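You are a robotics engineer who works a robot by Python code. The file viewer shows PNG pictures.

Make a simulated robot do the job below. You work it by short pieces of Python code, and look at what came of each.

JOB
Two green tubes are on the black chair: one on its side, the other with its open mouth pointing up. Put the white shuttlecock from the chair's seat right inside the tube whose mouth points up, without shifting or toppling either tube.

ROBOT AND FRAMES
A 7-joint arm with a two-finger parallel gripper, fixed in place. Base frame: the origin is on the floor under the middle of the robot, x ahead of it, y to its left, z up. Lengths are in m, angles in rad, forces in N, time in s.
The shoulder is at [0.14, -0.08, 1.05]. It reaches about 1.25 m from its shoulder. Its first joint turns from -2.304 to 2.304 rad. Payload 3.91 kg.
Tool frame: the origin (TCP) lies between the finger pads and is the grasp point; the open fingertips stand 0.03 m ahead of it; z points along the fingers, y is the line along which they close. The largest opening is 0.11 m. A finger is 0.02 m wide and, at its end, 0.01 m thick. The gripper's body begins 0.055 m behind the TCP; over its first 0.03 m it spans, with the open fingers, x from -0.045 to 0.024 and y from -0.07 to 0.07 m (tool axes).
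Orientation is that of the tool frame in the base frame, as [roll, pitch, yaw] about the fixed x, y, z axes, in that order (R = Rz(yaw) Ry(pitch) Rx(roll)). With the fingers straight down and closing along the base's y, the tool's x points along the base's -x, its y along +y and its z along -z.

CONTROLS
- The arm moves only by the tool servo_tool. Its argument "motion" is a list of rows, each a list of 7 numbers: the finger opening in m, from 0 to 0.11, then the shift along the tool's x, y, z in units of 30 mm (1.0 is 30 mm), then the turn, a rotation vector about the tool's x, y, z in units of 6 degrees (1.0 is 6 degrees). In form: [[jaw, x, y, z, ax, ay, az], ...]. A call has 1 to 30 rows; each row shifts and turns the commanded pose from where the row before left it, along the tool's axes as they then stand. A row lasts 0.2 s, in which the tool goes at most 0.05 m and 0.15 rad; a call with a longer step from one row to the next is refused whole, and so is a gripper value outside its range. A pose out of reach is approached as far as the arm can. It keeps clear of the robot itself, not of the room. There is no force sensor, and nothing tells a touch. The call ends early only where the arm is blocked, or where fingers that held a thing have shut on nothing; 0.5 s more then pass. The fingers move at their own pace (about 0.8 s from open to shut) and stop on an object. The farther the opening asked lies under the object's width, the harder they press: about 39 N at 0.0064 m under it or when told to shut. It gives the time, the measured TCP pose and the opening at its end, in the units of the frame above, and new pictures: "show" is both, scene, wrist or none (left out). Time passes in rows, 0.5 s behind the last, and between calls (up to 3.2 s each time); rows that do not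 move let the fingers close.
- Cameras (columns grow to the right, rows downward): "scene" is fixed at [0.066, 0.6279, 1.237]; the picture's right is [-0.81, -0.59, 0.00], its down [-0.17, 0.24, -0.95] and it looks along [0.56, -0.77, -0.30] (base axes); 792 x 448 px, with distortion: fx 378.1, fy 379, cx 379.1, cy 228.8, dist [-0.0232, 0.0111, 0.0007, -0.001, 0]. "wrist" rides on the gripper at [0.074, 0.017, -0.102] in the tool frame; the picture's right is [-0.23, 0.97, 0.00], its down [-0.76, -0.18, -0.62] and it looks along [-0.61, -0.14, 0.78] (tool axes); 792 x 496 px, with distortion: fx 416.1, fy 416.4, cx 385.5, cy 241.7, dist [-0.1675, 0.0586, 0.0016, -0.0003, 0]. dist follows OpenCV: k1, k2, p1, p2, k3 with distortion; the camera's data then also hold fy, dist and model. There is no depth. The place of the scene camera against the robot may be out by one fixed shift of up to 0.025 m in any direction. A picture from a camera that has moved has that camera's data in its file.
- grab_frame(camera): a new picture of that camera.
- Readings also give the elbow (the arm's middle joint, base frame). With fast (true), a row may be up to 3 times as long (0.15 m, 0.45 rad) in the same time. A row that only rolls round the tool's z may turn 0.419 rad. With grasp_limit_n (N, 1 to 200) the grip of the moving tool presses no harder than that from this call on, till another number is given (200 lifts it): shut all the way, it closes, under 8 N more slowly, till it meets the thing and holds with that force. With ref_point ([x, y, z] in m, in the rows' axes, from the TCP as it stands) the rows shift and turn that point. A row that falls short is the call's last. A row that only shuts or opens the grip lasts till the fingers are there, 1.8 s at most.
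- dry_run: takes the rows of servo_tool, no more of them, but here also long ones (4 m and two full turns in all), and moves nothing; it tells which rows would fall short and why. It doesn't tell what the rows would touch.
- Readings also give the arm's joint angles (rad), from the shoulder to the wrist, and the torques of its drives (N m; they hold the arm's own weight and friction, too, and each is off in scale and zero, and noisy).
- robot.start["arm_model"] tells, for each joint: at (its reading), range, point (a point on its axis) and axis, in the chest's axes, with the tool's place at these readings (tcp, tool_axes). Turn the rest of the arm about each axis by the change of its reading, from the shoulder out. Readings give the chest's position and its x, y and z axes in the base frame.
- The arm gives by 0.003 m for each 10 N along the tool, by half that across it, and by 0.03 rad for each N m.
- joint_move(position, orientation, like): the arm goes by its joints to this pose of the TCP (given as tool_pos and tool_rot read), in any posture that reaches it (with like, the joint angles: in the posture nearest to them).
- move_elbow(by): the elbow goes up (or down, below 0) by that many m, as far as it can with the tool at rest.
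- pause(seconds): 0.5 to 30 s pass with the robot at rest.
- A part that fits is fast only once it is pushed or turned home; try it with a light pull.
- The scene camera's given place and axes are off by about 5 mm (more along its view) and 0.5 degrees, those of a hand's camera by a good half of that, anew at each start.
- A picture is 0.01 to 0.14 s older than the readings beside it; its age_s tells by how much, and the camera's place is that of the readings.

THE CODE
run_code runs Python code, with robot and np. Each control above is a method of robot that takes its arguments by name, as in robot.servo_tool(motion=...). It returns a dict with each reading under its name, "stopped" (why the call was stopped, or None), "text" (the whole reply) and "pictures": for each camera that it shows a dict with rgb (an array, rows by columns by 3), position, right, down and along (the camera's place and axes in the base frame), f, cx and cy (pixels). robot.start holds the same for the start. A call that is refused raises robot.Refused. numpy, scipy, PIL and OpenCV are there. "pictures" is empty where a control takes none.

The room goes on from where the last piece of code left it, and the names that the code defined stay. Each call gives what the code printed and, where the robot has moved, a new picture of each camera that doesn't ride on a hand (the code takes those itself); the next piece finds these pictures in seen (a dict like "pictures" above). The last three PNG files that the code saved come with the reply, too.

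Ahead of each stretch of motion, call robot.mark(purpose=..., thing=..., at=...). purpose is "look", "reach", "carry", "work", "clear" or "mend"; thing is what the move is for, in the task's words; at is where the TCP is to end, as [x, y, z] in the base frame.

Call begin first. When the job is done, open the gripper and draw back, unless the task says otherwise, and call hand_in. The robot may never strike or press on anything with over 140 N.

Request:
begin()

```text
The code runs in /workdir/runs/start0.
time_s: 0.0
tool_pos: [0.6409, 0.0408, 1.1765]
tool_rot: [3.141, 0.001, 3.141]
gripper_width: 0.1097
joint angles: [-0.234, 0.028, 0.003, 2.061, 0.0, 1.052, 0.237]
joint torques: [0.39, -21.44, -0.07, -13.09, 0.06, 0.02, -0.02]
elbow: [0.1982, -0.0638, 1.5887]
chest position: [0.1393, 0.0007, 1.0507]
chest axes: [[1.0, 0.0, 0.0], [0.0, 1.0, 0.0], [0.0, 0.0, 1.0]]
at 0 s; pictures: scene
```

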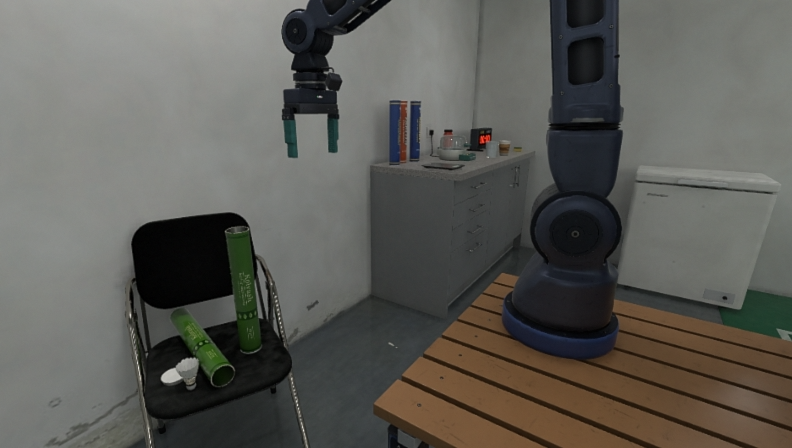

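```python
from PIL import Image
import cv2
print({k:v for k,v in robot.start.items() if k not in('pictures',)})
s=robot.grab_frame(camera='scene'); w=robot.grab_frame(camera='wrist')
print(s['text']); print(w['text'])
S=s['pictures']['scene']; W=w['pictures']['wrist']
print({k:v for k,v in S.items() if k!='rgb'});print({k:v for k,v in W.items() if k!='rgb'})
Image.fromarray(W['rgb']).save('w0.png')
Image.fromarray(S['rgb']).crop((110,200,320,440)).resize((1050,1200),Image.LANCZOS).save('s0.png')
```

```text
{'stopped': None, 'text': 'time_s: 0.0\ntool_pos: [0.6409, 0.0408, 1.1765]\ntool_rot: [3.141, 0.001, 3.141]\ngripper_width: 0.1097\njoint angles: [-0.234, 0.028, 0.003, 2.061, 0.0, 1.052, 0.237]\njoint torques: [0.39, -21.44, -0.07, -13.09, 0.06, 0.02, -0.02]\nelbow: [0.1982, -0.0638, 1.5887]\nchest position: [0.1393, 0.0007, 1.0507]\nchest axes: [[1.0, 0.0, 0.0], [0.0, 1.0, 0.0], [0.0, 0.0, 1.0]]', 'time_s': 0.0, 'tool_pos': [0.6409, 0.0408, 1.1765], 'tool_rot': [3.141, 0.001, 3.141], 'gripper_width': 0.1097, 'joint angles': [-0.234, 0.028, 0.003, 2.061, 0.0, 1.052, 0.237], 'joint torques': [0.39, -21.44, -0.07, -13.09, 0.06, 0.02, -0.02], 'elbow': [0.1982, -0.0638, 1.5887], 'chest position': [0.1393, 0.0007, 1.0507], 'chest axes': [[1.0, 0.0, 0.0], [0.0, 1.0, 0.0], [0.0, 0.0, 1.0]], 'arm_model': {'at': [-0.23335, 0.0281, 0.00349, 2.06088, -0.00017, 1.05261, 0.23684], 'range': [[-2.25147, 2.25147], [-1.46608, 2.05949], [-2.56563, 2.56563], [0.03491, 2.56563], [-2.86234, 2.86234], [-2.00713, 2.00713], [-3.00197, 3.00197]], 'point': [[0.0, -0.08, -0.1698], [0.0, -0.08, 0.0002], [0.0044, -0.0789, 0.1624], [0.058, -0.066, 0.5395], [0.2143, -0.0282, 0.4991], [0.501, 0.041, 0.331], [0.501, 0.041, 0.261]], 'axis': [[0.0, 0.0, -1.0], [-0.2312, 0.9729, 0.0], [0.0273, 0.0065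, 0.9996], [-0.2347, 0.9721, 0.0001], [0.8444, 0.2039, -0.4953], [-0.2348, 0.9721, -0.0001], [0.0, -0.0001, -1.0]], 'slides': [False, False, False, False, False, False, False], 'tcp': [0.501, 0.0409, 0.126], 'tool_axes': [[-1.0, -0.0001, 0.0], [-0.0001, 1.0, -0.0001], [0.0, -0.0001, -1.0]]}}
taken
taken
{'position': array([0.066 , 0.6279, 1.237 ]), 'right': array([-0.8082, -0.5889,  0.    ]), 'down': array([-0.1746,  0.2396, -0.955 ]), 'along': array([ 0.5624, -0.7719, -0.2965]), 'f': 378.1, 'cx': 379.1, 'cy': 228.8, 'fy': 379.0, 'dist': array([-0.0232,  0.0111,  0.0007, -0.001 ,  0.    ]), 'model': 'radial', 'age_s': 0.112}
{'position': array([0.5684, 0.0588, 1.2781]), 'right': array([2.277e-01, 9.738e-01, 9.000e-04]), 'down': array([ 0.7609, -0.1785,  0.6238]), 'along': array([ 0.6076, -0.1414, -0.7815]), 'f': 416.1, 'cx': 385.5, 'cy': 241.7, 'fy': 416.4, 'dist': array([-0.1675,  0.0586,  0.0016, -0.0003,  0.    ]), 'model': 'radial', 'age_s': 0.122}
at 0 s; pictures: w0.png, s0.png
```

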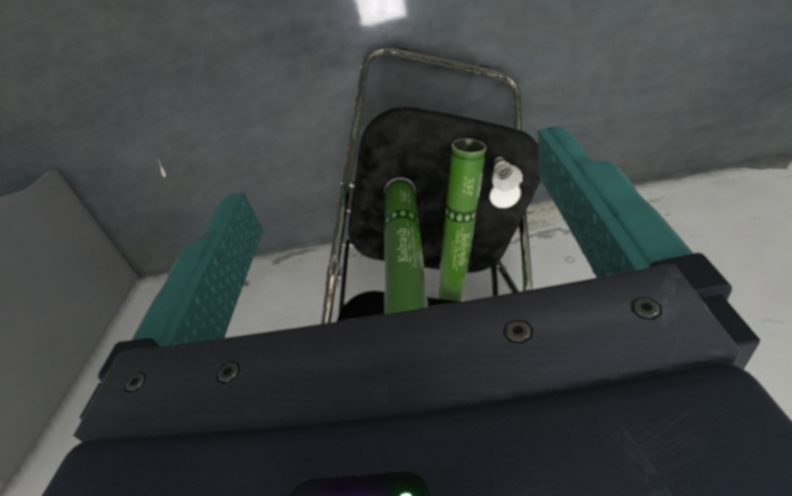

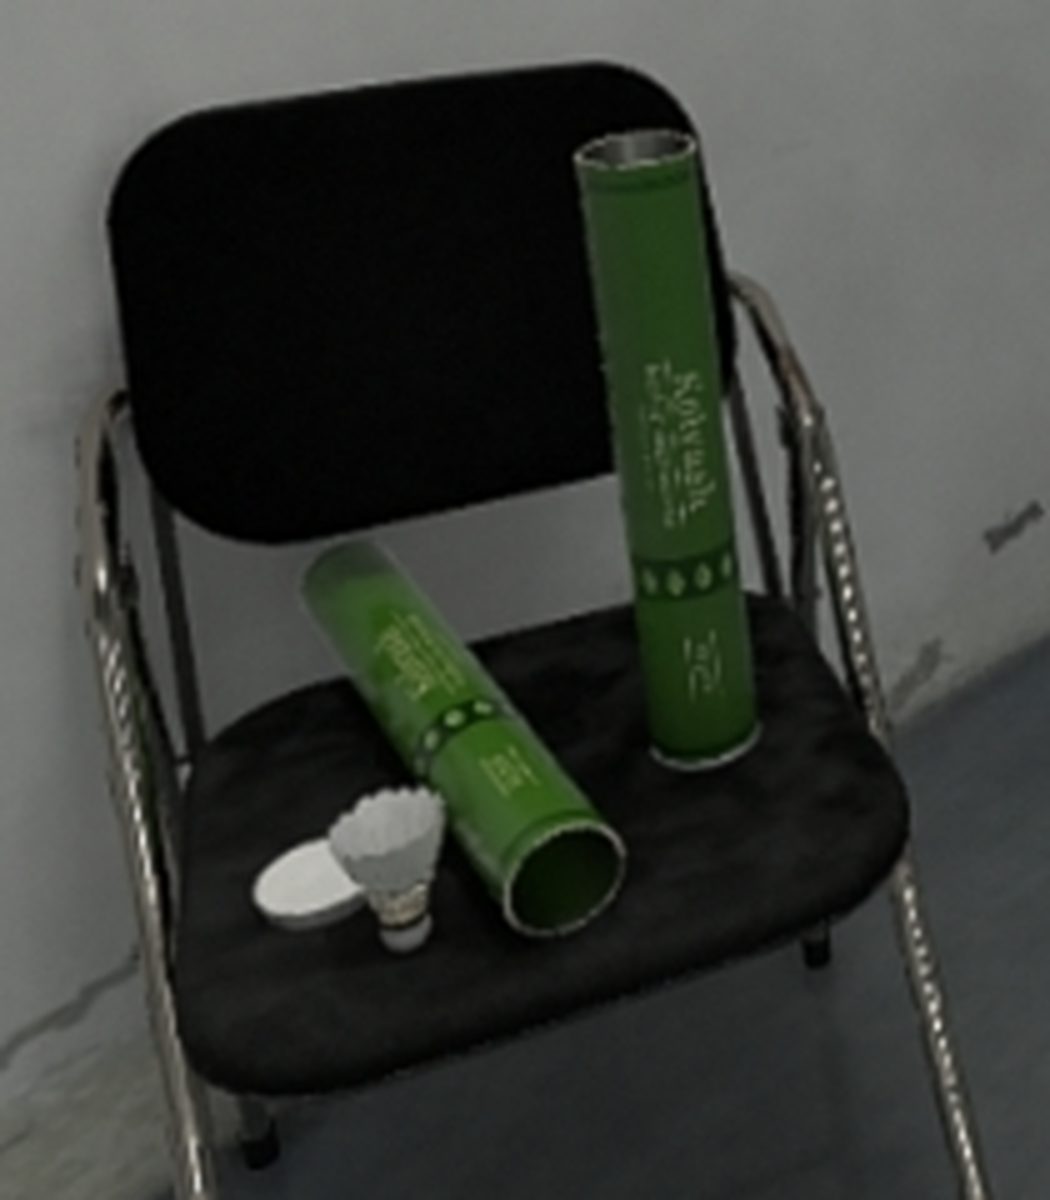

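```python
def avg(cam,n=8):
    ps=[robot.grab_frame(camera=cam)['pictures'][cam] for _ in range(n)]
    P=dict(ps[0]); P['rgb']=np.mean([p['rgb'].astype(float) for p in ps],0).round().astype(np.uint8); return P
def crop(P,box,k,name,gamma=1.0):
    a=P['rgb'][box[1]:box[3],box[0]:box[2]].astype(float)/255
    a=(a**gamma*255).astype(np.uint8)
    Image.fromarray(a).resize(((box[2]-box[0])*k,(box[3]-box[1])*k),Image.BICUBIC).save(name)
def K(P): return np.array([[P['f'],0,P['cx']],[0,P['fy'],P['cy']],[0,0,1.]])
def Rc(P): return np.array([P['right'],P['down'],P['along']]).T
def ray(P,u,v):
    x=cv2.undistortPointsIter(np.array([[[u,v]]],float),K(P),np.array(P['dist']),None,None,(3,100,1e-9))[0,0]
    d=Rc(P)@np.array([x[0],x[1],1]); return np.array(P['position']),d/np.linalg.norm(d)
def proj(P,X):
    X=np.atleast_2d(X).astype(float); c=(X-P['position'])@Rc(P)
    return cv2.projectPoints(c,np.zeros(3),np.zeros(3),K(P),np.array(P['dist']))[0][:,0]
def tri(rs):
    A=sum(np.eye(3)-np.outer(d,d) for o,d in rs); b=sum((np.eye(3)-np.outer(d,d))@o for o,d in rs)
    X=np.linalg.solve(A,b); return X,[np.linalg.norm(np.cross(X-o,d)) for o,d in rs]
def onz(P,u,v,z):
    o,d=ray(P,u,v); return o+d*(z-o[2])/d[2]
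S0=avg('scene');W0=avg('wrist')
crop(S0,(150,340,250,400),12,'a.png',0.8)
crop(W0,(370,120,550,240),7,'b.png',0.8)
crop(S0,(210,215,270,255),16,'c.png',0.8)
```

```text
at 0 s; pictures: a.png, b.png, c.png
```

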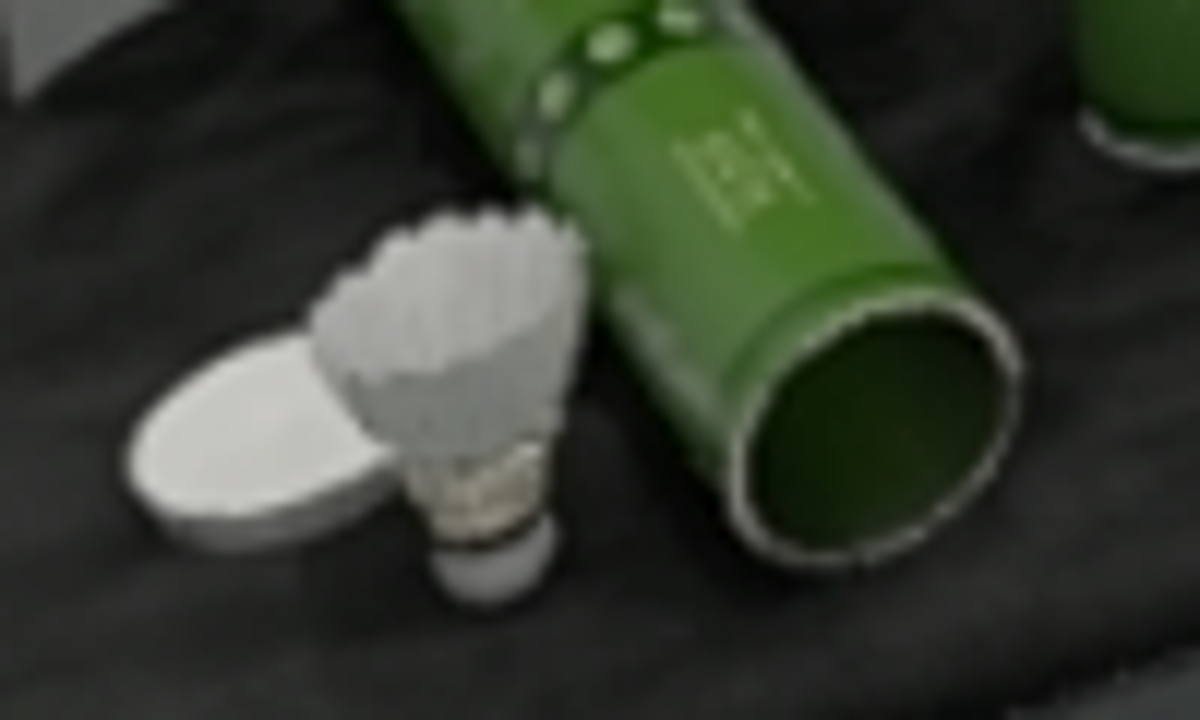

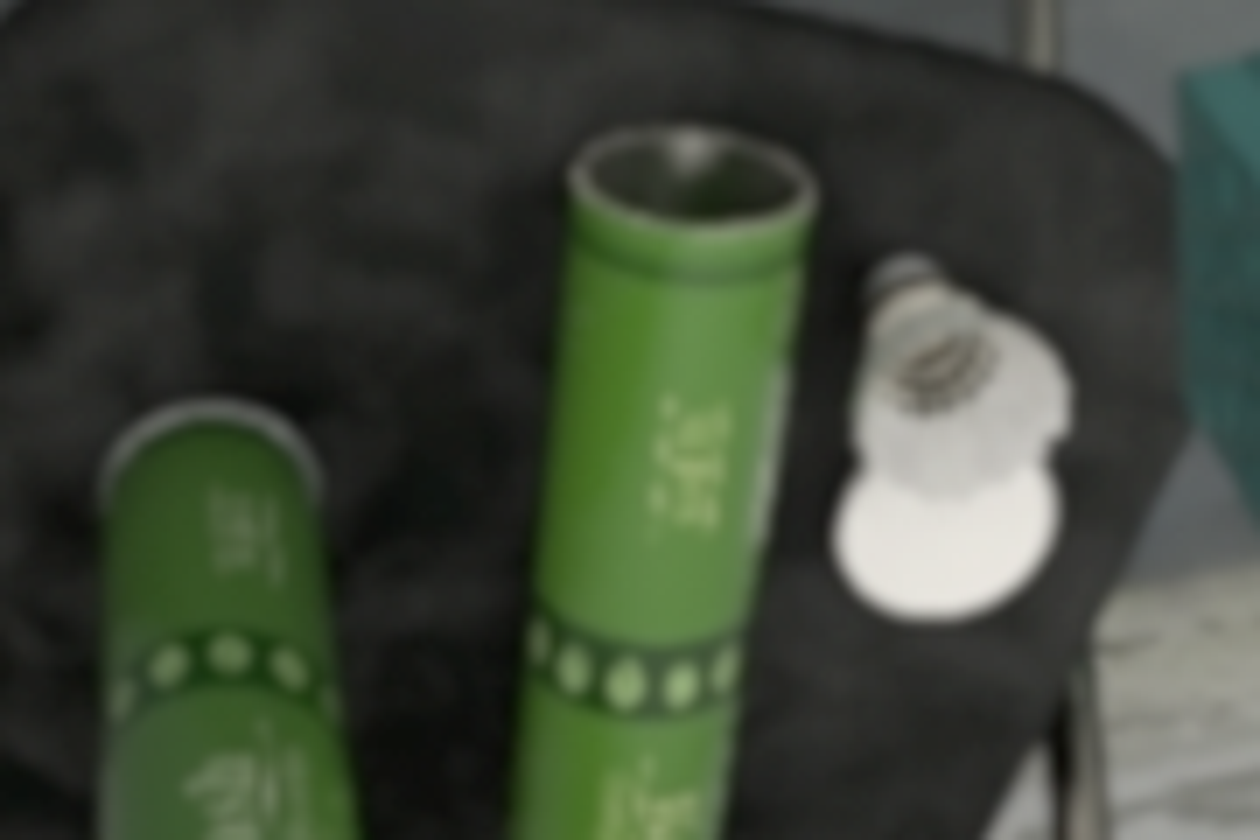

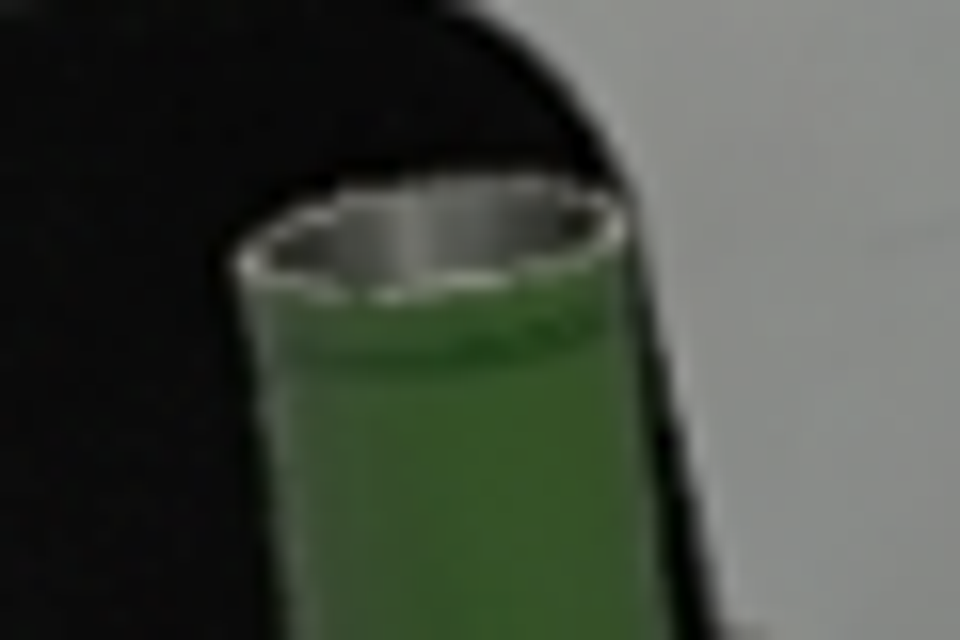

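```python
def cp(box,k,x,y): return (box[0]+(x+.5)/k-.5, box[1]+(y+.5)/k-.5)
A=lambda x,y: cp((150,340),12,x,y); B=lambda x,y: cp((370,120),7,x,y); C=lambda x,y: cp((210,215),16,x,y)
pairs={'lymouth':(A(877,427),B(692,180)),'skirt':(A(448,293),B(962,402)),'cork':(A(495,552),B(908,293)),'cap':(A(275,425),B(946,525)),'upbase':(cp((110,200),5,705,738),B(212,490))}
for k,(a,b) in pairs.items():
    X,e=tri([ray(S0,*a),ray(W0,*b)]); print(k,X.round(4),np.round(e,4))
o,d=ray(S0,*C(432,237)); 
for z in (0.8,0.82,0.84,0.86,0.88): print(onz(S0,*C(432,237),z), np.linalg.norm(onz(S0,*C(235,265),z)-onz(S0,*C(630,210),z)))
```

```text
lymouth [0.9721 0.1462 0.502 ] [0.0081 0.0081]
skirt [1.0353 0.2113 0.5503] [0.0089 0.0089]
cork [1.0381 0.211  0.4757] [0.0077 0.0077]
cap [1.1297 0.2184 0.4733] [0.0085 0.0085]
upbase [ 1.0662 -0.0158  0.4682] [0.0092 0.0092]
[ 1.33909895 -0.17791215  0.8       ] 0.09190299644204855
[ 1.28083355 -0.14103287  0.82      ] 0.08769690964836219
[ 1.22256815 -0.1041536   0.84      ] 0.08349082285467574
[ 1.16430275 -0.06727433  0.86      ] 0.07928473606098937
[ 1.10603735 -0.03039505  0.88      ] 0.07507864926730293
at 0 s; pictures: none, as the robot has not moved
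```

```python
from scipy.spatial.transform import Rotation as Rot, Slerp
from PIL import ImageDraw
def pose(r): return np.array(r['tool_pos']),Rot.from_euler('xyz',r['tool_rot']).as_matrix()
def over(P,box,k,name,sets,gamma=0.8,rad=2):
    crop(P,box,k,name,gamma); im=Image.open(name); d=ImageDraw.Draw(im)
    for X,c in sets:
        for u,v in proj(P,X):
            x=(u-box[0]+.5)*k-.5;y=(v-box[1]+.5)*k-.5
            d.ellipse((x-rad,y-rad,x+rad,y+rad),fill=c)
    im.save(name)
def tips(r):
    p,R=pose(r); h=r['gripper_width']/2
    return np.array([p+R@np.array([x,s*(h+t),0.03]) for s in(-1,1) for t in (0,0.01) for x in(-.01,.01)])
last=robot.start
over(S0,(270,80,360,170),11,'a.png',[(tips(last),'red')])
over(W0,(130,100,730,360),2,'b.png',[(tips(last),'red')])
def Rdown(psi): return Rot.from_euler('z',psi).as_matrix()@np.diag([-1.,1,-1])
def rows_from(p,R,ps,Rs,jaws):
    out=[]
    for q,Q,j in zip(ps,Rs,jaws):
        out.append([float(j),*(R.T@(q-p)/0.03).tolist(),*(Rot.from_matrix(R.T@Q).as_rotvec()/np.radians(6)).tolist()]); p,R=q,Q
    return out
def path(r,ctrl,R1,n,j0,j1=None):
    from math import comb
    p,R=pose(r); j1=j0 if j1 is None else j1
    t=np.arange(1,n+1)/n; s=t*t*(3-2*t)
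    c=[p]+[np.array(x,float) for x in ctrl]; m=len(c)-1
    ps=[sum(comb(m,i)*u**i*(1-u)**(m-i)*c[i] for i in range(m+1)) for u in s]
    Rs=Slerp([0,1],Rot.from_matrix([R,R1]))(np.clip(s,0,1)).as_matrix()
    return rows_from(p,R,ps,Rs,j0+(j1-j0)*s)
print(onz(W0,451,296,0.502),onz(W0,*B(692,180),0.502))
m=path(last,[(0.98,0.22,1.0),(1.03,0.213,0.70)],Rdown(-np.pi/2),24,0.11,0.095)
print(np.abs(np.array(m)).max(0), np.linalg.norm(np.array(m)[:,1:4],axis=1).max()*.03)
print(robot.dry_run(motion=m)['text'])
print(robot.dry_run(motion=path(last,[(0.98,0.22,1.0),(1.04,0.213,0.55)],Rdown(-np.pi/2),24,0.11,0.095))['text'])
print(Rdown(-np.pi/2))
```

```text
[1.39333451 0.04716059 0.502     ] [0.96510658 0.14074769 0.502     ]
[1.09924045e-01 7.97838548e-01 8.57499326e-01 1.02496005e+00
 7.44711445e-04 1.90706911e-04 9.34977028e-01] 0.041112077019860034
every row is in reach
every row is in reach
[[-2.22044605e-16  1.00000000e+00  0.00000000e+00]
 [ 1.00000000e+00  2.22044605e-16  0.00000000e+00]
 [ 0.00000000e+00  0.00000000e+00 -1.00000000e+00]]
at 0 s; pictures: scene, a.png, b.png
```

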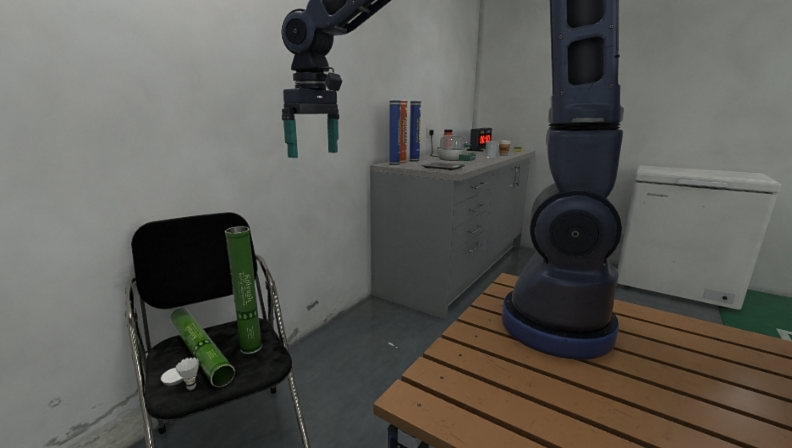

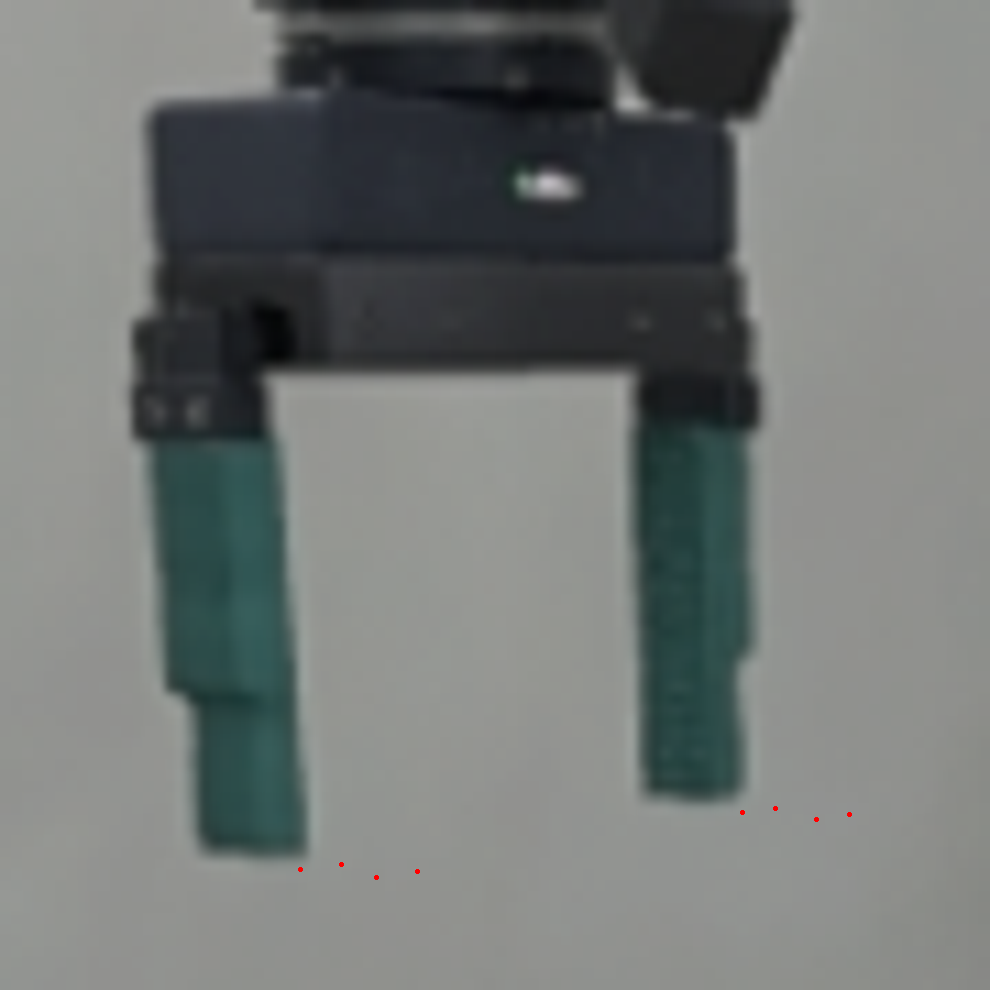

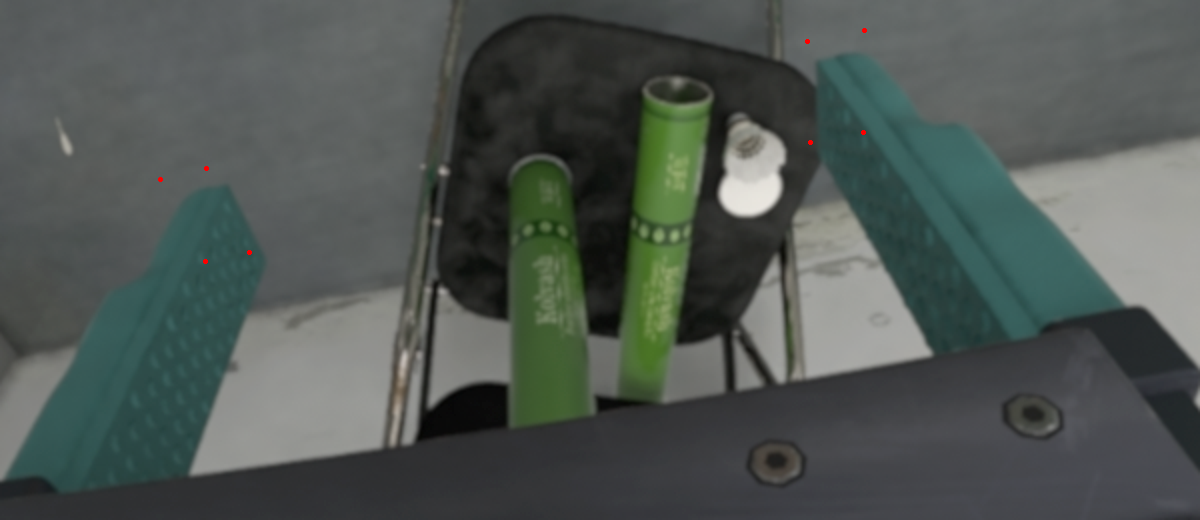

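```python
def corrS(P,dp):
    Q=dict(P);Q['position']=np.array(P['position'])+dp;return Q
dS=0.0200*S0['right']+0.002*S0['down']
S0c=corrS(S0,dS)
for k,(a,b) in pairs.items():
    X,e=tri([ray(S0c,*a),ray(W0,*b)]); print(k,X.round(4),np.round(e,4))
for z in (0.86,0.88,0.89,0.9): print(onz(S0c,*C(432,237),z), np.linalg.norm(onz(S0c,*C(235,265),z)-onz(S0c,*C(630,210),z)))
over(S0c,(270,80,360,170),11,'a.png',[(tips(last),'red')])
over(W0,(190,170,290,280),9,'b.png',[(tips(last),'red')],0.6)
over(W0,(510,100,610,200),9,'c.png',[(tips(last),'red')],0.6)
```

```text
lymouth [0.9639 0.1398 0.5022] [0.0013 0.0013]
skirt [1.0261 0.2046 0.5517] [0.0001 0.0001]
cork [1.0294 0.2044 0.4765] [0.0014 0.0014]
cap [1.1199 0.2119 0.4751] [0.0003 0.0003]
upbase [ 1.0576 -0.0217  0.4686] [0.0004 0.0004]
[ 1.14222521 -0.07505115  0.86      ] 0.0788830547721924
[ 1.08395981 -0.03817188  0.88      ] 0.07467696797850594
[ 1.05482711 -0.01973224  0.89      ] 0.07257392458166262
[ 1.02569441 -0.00129261  0.9       ] 0.0704708811848194
at 0 s; pictures: a.png, b.png, c.png
```

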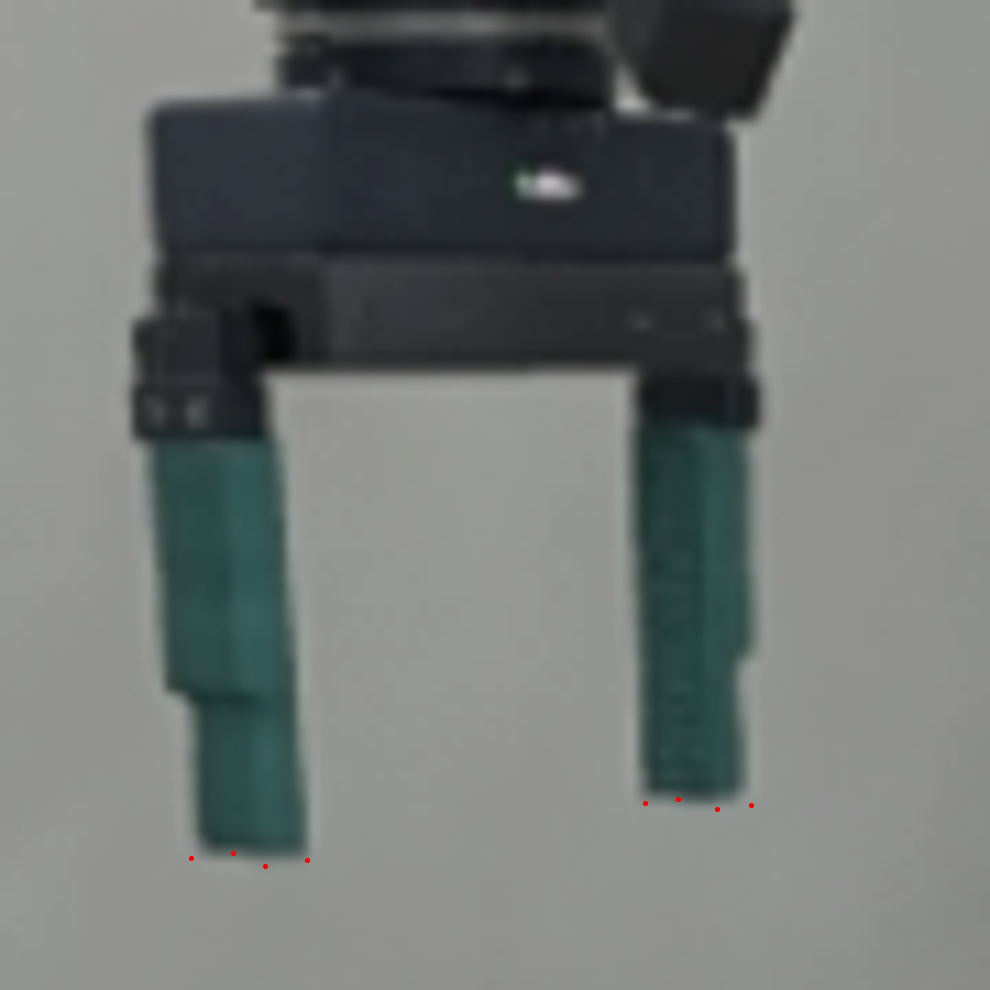

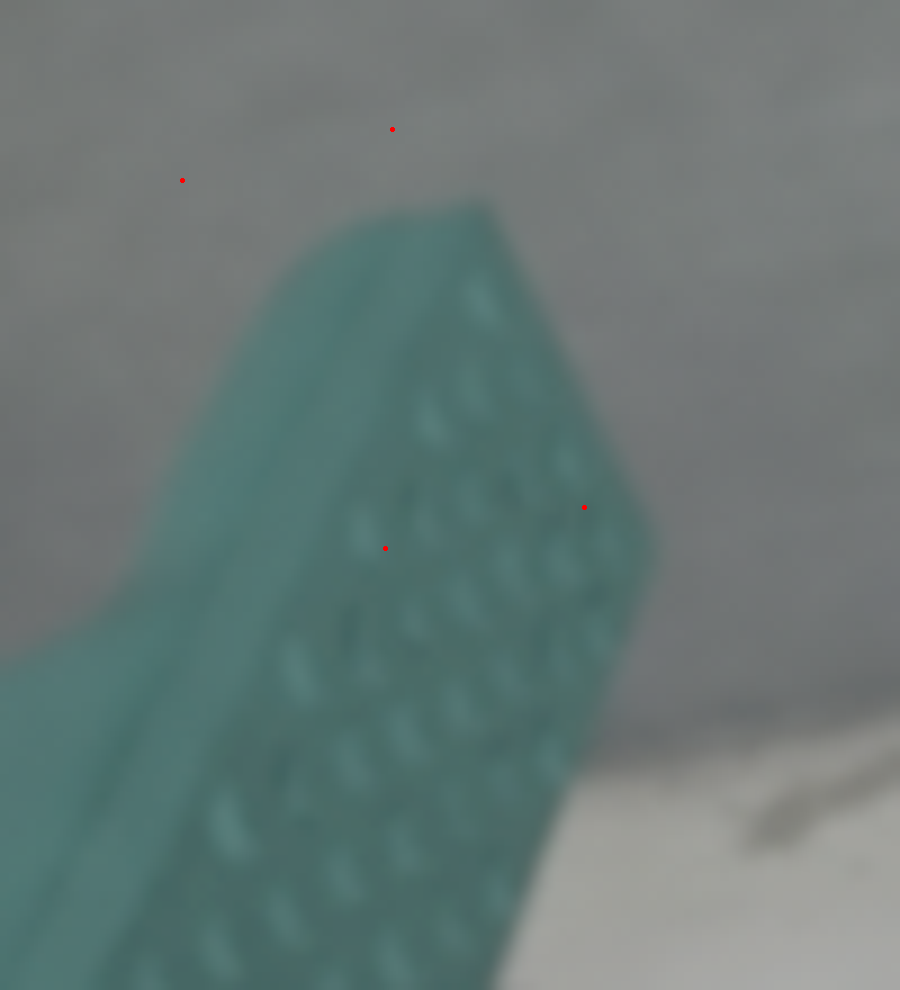

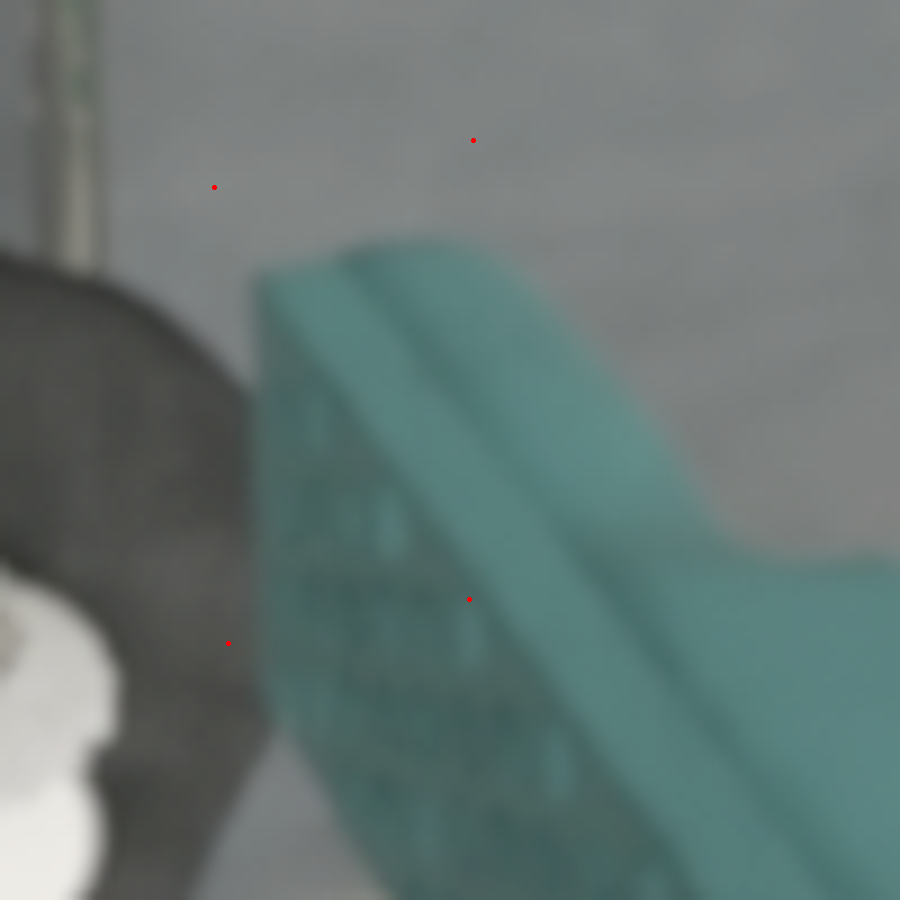

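```python
RG=Rdown(-np.pi/2)
robot.mark(purpose='reach',thing='white shuttlecock',at=[1.028,0.205,0.565])
m=path(last,[(1.02,0.215,1.02),(1.028,0.205,0.645)],RG,25,0.11,0.095)
print(np.linalg.norm(np.array(m)[:,1:4],axis=1).max()*.03)
last=robot.servo_tool(motion=m); print(last['text'],last['stopped'])
r1=last
S1=avg('scene');W1=avg('wrist')
Image.fromarray(W1['rgb']).resize((1584,992),Image.BICUBIC).save('a.png')
over(corrS(S1,dS),(120,240,280,410),6,'b.png',[(tips(last),'red')])
```

```text
0.04128164991324398
time_s: 5.5
tool_pos: [1.0287, 0.2052, 0.6441]
tool_rot: [-3.14, 0.0, 1.571]
gripper_width: 0.097
joint angles: [-0.422, 1.316, -0.237, 1.004, 0.309, 0.855, 1.724]
joint torques: [0.14, -63.97, -3.29, -11.44, 0.23, -0.04, 0.11]
elbow: [0.631, 0.1317, 1.1433]
joints allow a turn about the tool's z of: [1.571, -5.236]
chest position: [0.1393, 0.0007, 1.0507]
chest axes: [[1.0, 0.0, -0.0001], [0.0, 1.0, 0.0], [0.0001, 0.0, 1.0]] None
at 6 s; pictures: scene, a.png, b.png
```

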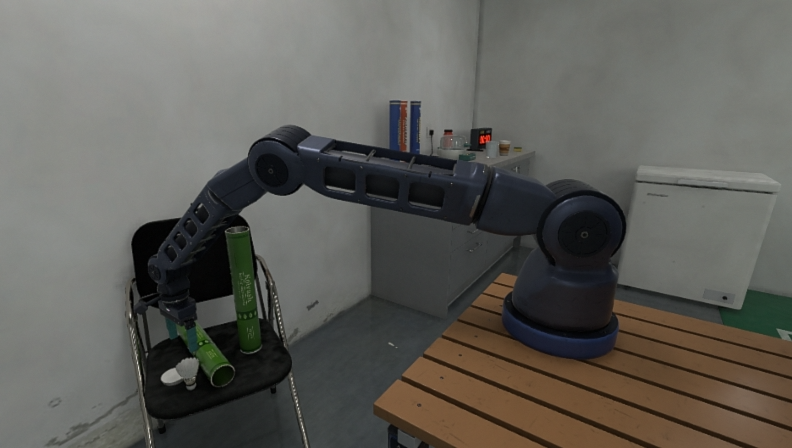

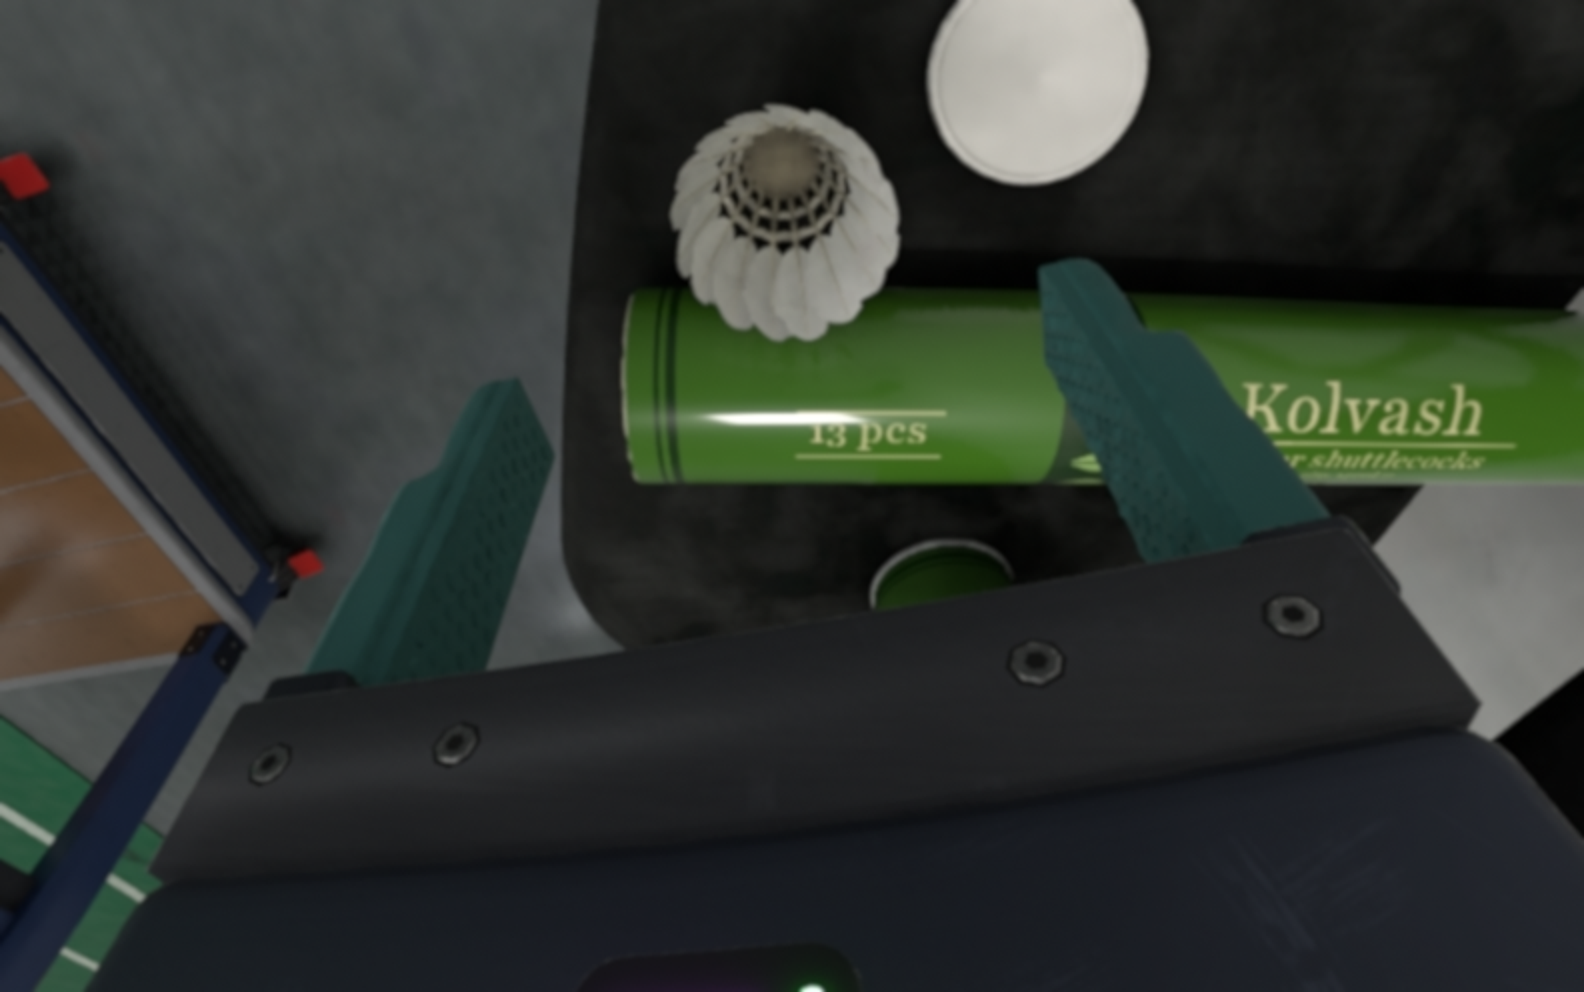

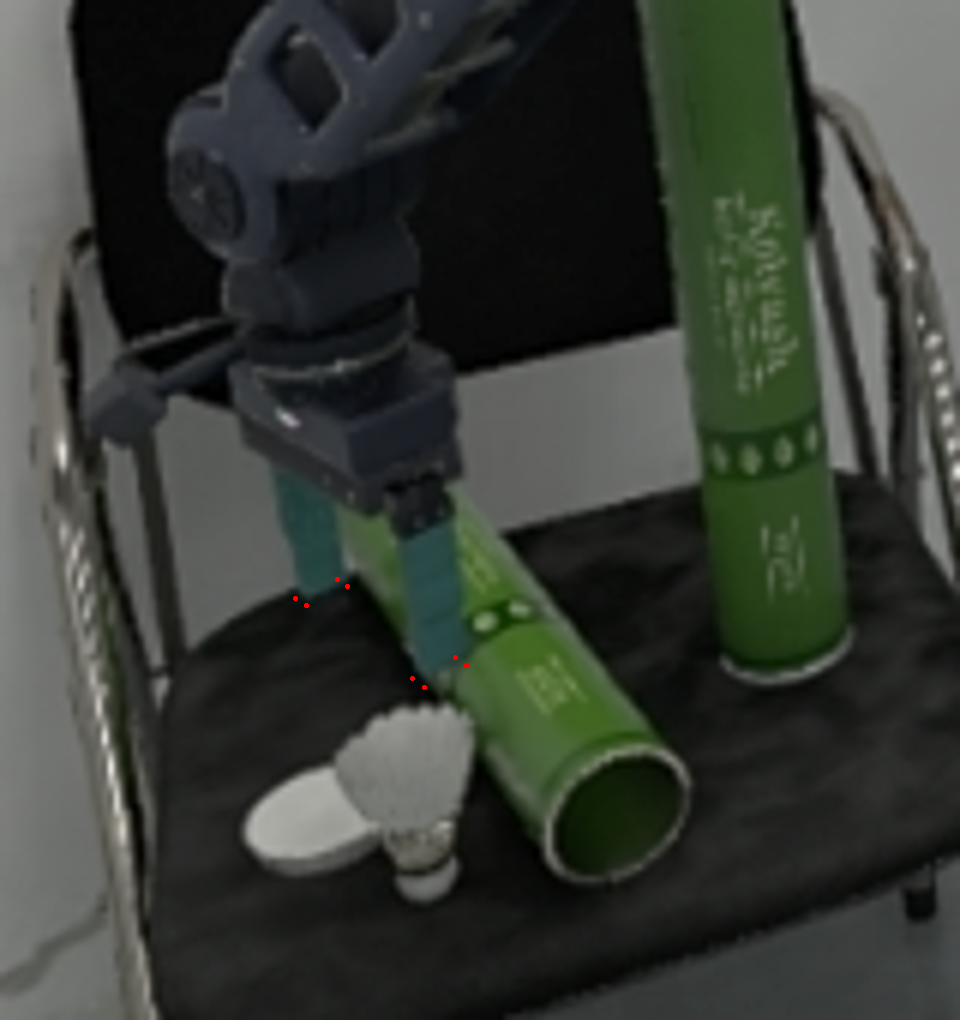

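```python
crop(W1,(320,40,470,190),7,'a.png',0.7)
crop(W1,(420,255,520,315),10,'b.png',0.6)
crop(S1,(160,320,210,370),20,'c.png',0.6)
```

```text
at 6 s; pictures: a.png, b.png, c.png
```

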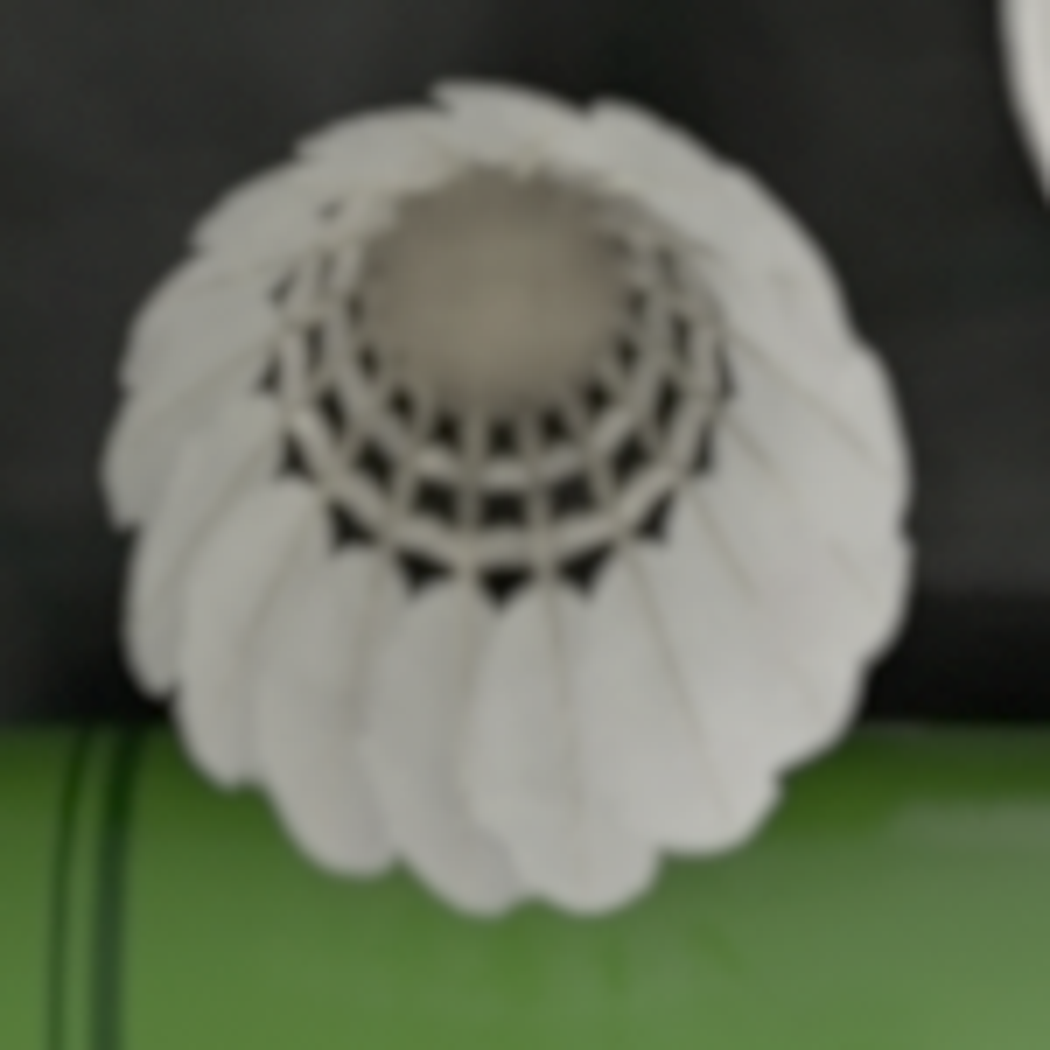

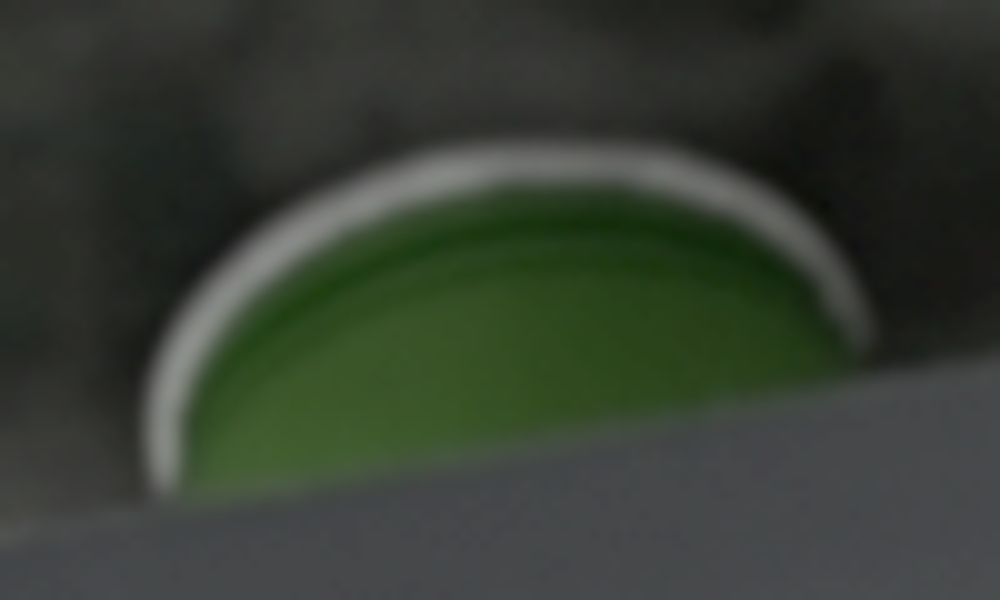

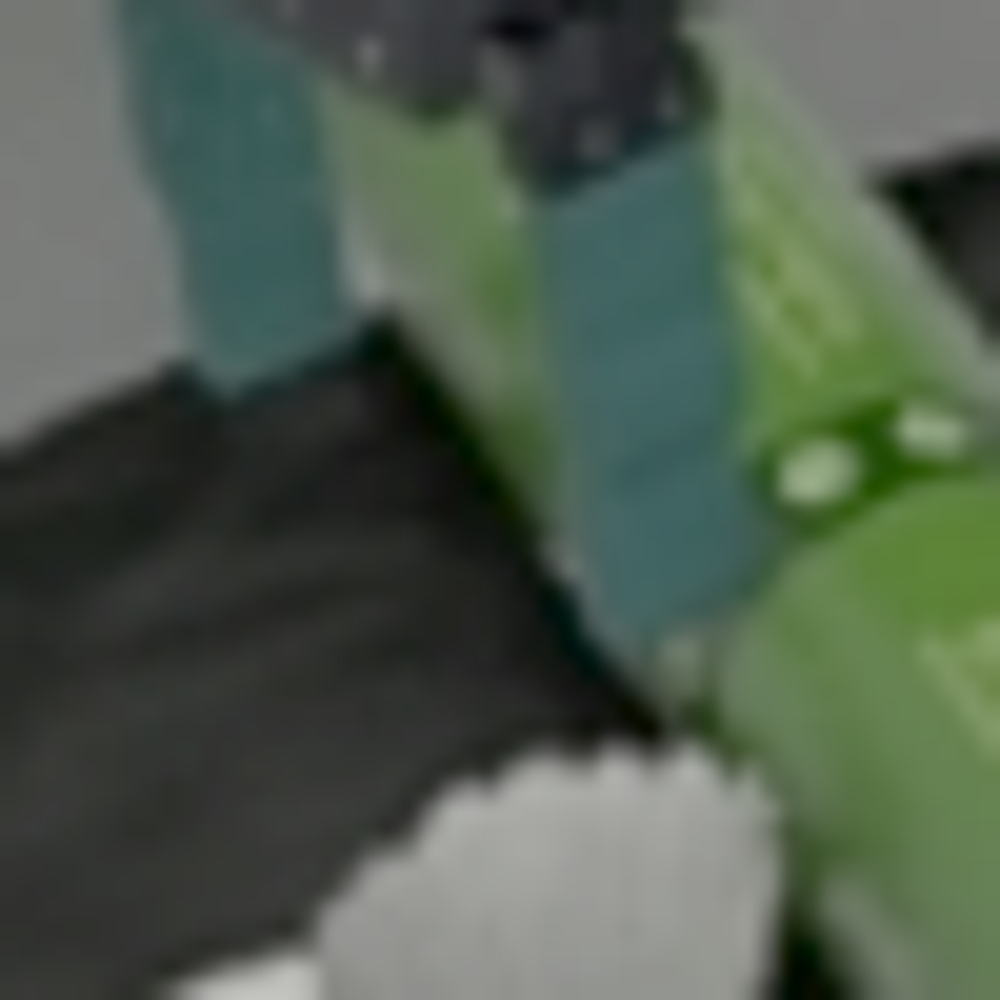

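```python
from scipy.optimize import least_squares
def adj(P,c):
    Q=dict(P); R=Rc(P); Q['position']=np.array(P['position'])+R@c[:3]
    R2=R@Rot.from_rotvec(c[3:6]).as_matrix(); Q['right'],Q['down'],Q['along']=R2.T; return Q
TH=np.linspace(0,2*np.pi,181)
def circ(c,r,n=(0,0,1),th=TH):
    n=np.array(n,float);n/=np.linalg.norm(n); a=np.cross([0,1,0],n);a/=np.linalg.norm(a);b=np.cross(n,a)
    return np.array(c)+r*(np.outer(np.cos(th),a)+np.outer(np.sin(th),b))
def cres(P,c,r,pts,n=(0,0,1)):
    uv=proj(P,circ(c,r,n)); mid=(uv[1:]+uv[:-1])/2; t=uv[1:]-uv[:-1]; t/=np.linalg.norm(t,axis=1)[:,None]
    out=[]
    for q in np.array(pts):
        i=np.argmin(((mid-q)**2).sum(1)); d=q-mid[i]; out.append(t[i,0]*d[1]-t[i,1]*d[0])
    return np.array(out)
D=lambda x,y:cp((320,40),7,x,y);E=lambda x,y:cp((420,255),10,x,y);F=lambda x,y:cp((160,320),20,x,y)
sk1=[D(*q) for q in [(470,80),(630,102),(770,190),(875,360),(912,560),(850,715),(745,840),(600,917),(480,917),(335,872),(215,780),(135,670),(103,480),(130,335),(215,210),(340,122)]]
skS=[A(*q) for q in [(308,330),(345,268),(400,228),(445,212),(490,205),(540,207),(585,245),(565,312),(500,352),(420,374),(360,378)]]
sk0=[B(*q) for q in [(1072,400),(1050,340),(1005,314),(853,420),(880,470),(945,498),(1010,482)]]
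ub1=[E(*q) for q in [(145,470),(145,400),(200,290),(300,205),(420,152),(550,138),(680,150),(790,205),(865,300)]]
ub0=[B(*q) for q in [(100,485),(125,432),(165,405),(215,396),(265,408),(305,440),(323,485)]]
ubS=[A(*q) for q in [(1080,120),(1110,152),(1170,170)]]+[cp((110,200),5,*q) for q in[(730,764),(760,735)]]
utS=[C(*q) for q in [(243,263),(290,220),(350,195),(450,180),(550,180),(620,212),(590,245),(480,280),(380,295),(290,288)]]
def padc(r,z=0.03,w=0.01):
    p,R=pose(r);h=r['gripper_width']/2
    return np.array([p+R@np.array([x,s*h,z]) for s in(-1,1) for x in(w,-w)])
r0=robot.start
f0=np.array([cp((190,170),9,482,195),cp((190,170),9,662,545),cp((510,100),9,250,272),cp((510,100),9,262,700)])
f1=np.array([cp((0,0),2,*q) for q in[(517,377),(555,455),(1038,267),(1045,362)]])
def tipmid(r,z):
    p,R=pose(r);h=r['gripper_width']/2+0.0045
    return np.array([p+R@np.array([0,s*h,z]) for s in(-1,1)])
g0=np.array([cp((270,80),11,693,795),cp((270,80),11,254,851)]); g1=np.array([F(685,600),F(275,362)])
def base_res(x):
    cw,cs,sk,ub,ut,fz=x[:6],x[6:12],x[12:16],x[16:20],x[20:24],x[24:26]
    w0,w1,s=adj(W0,cw),adj(W1,cw),adj(S0,cs)
    return [cw[:3]/0.003,cw[3:]/0.005,cs[:3]/0.015,cs[3:]/0.008,
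      cres(w1,sk[:3],sk[3],sk1)/1.5,cres(s,sk[:3],sk[3],skS)/0.8,cres(w0,sk[:3],sk[3],sk0)/1.,
      cres(w1,ub[:3],ub[3],ub1)/.8,cres(w0,ub[:3],ub[3],ub0)/.8,cres(s,ub[:3],ub[3],ubS)/.8,
      cres(s,ut[:3],ut[3],utS)/.5,(ut[:2]-ub[:2])/0.004,
      (proj(w0,padc(r0,*fz))-f0).ravel()/1.5,(proj(w1,padc(r1,*fz))-f1).ravel()/1.5,
      (proj(s,tipmid(r0,fz[0]))-g0).ravel()/.5,(proj(s,tipmid(r1,fz[0]))-g1).ravel()/.7,(fz-[.03,.01])/0.001]
x0=np.r_[np.zeros(6),0.02,0.002,0,0,0,0,1.028,.205,.552,.033,1.057,-.02,.465,.037,1.057,-.02,.89,.035,.03,.01]
sol=least_squares(lambda x:np.concatenate(base_res(x)),x0,x_scale=0.001,diff_step=None)
x=sol.x; sd=np.sqrt(np.diag(np.linalg.inv(sol.jac.T@sol.jac)))
np.set_printoptions(precision=4,suppress=True,linewidth=150)
for n,a,b in[('cw',0,6),('cs',6,12),('sk',12,16),('ub',16,20),('ut',20,24),('f',24,26)]: print(n,x[a:b],sd[a:b])
print([round(float(np.sqrt(np.mean(r**2))),2) for r in base_res(x)])
w1=adj(W1,x[:6]);s=adj(S0,x[6:12])
print('corktop',tri([ray(w1,*D(497,285)),ray(s,*A(490,520))]))
over(w1,(320,40,470,190),6,'a.png',[(circ(x[12:15],x[15]),'red')],rad=1)
over(s,(150,210,280,400),6,'b.png',[(circ(x[12:15],x[15]),'red'),(circ(x[16:19],x[19]),'red'),(circ(x[20:23],x[23]),'red')],rad=.5)
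```

```text
cw [-0.0017 -0.001  -0.0032  0.0024 -0.0009  0.001 ] [0.0004 0.0007 0.0009 0.0016 0.0017 0.0029]
cs [ 0.0163  0.0017 -0.007  -0.0044  0.0055  0.0019] [0.0039 0.0046 0.0048 0.0046 0.0046 0.003 ]
sk [1.0295 0.2052 0.5444 0.0307] [0.0004 0.0006 0.0019 0.0003]
ub [ 1.0587 -0.0238  0.4596  0.0364] [0.0006 0.0014 0.0021 0.0005]
ut [ 1.0591 -0.0231  0.8847  0.0351] [0.0035 0.0027 0.0021 0.0009]
f [0.0302 0.0096] [0.0009 0.0002]
[0.73, 0.32, 0.69, 0.52, 1.37, 0.51, 0.66, 0.22, 0.35, 0.34, 0.39, 0.15, 1.33, 1.28, 0.04, 0.81, 0.29]
corktop (array([1.0291, 0.2046, 0.4792]), [np.float64(0.0008754031620943581), np.float64(0.0008754031620944153)])
at 6 s; pictures: a.png, b.png
```

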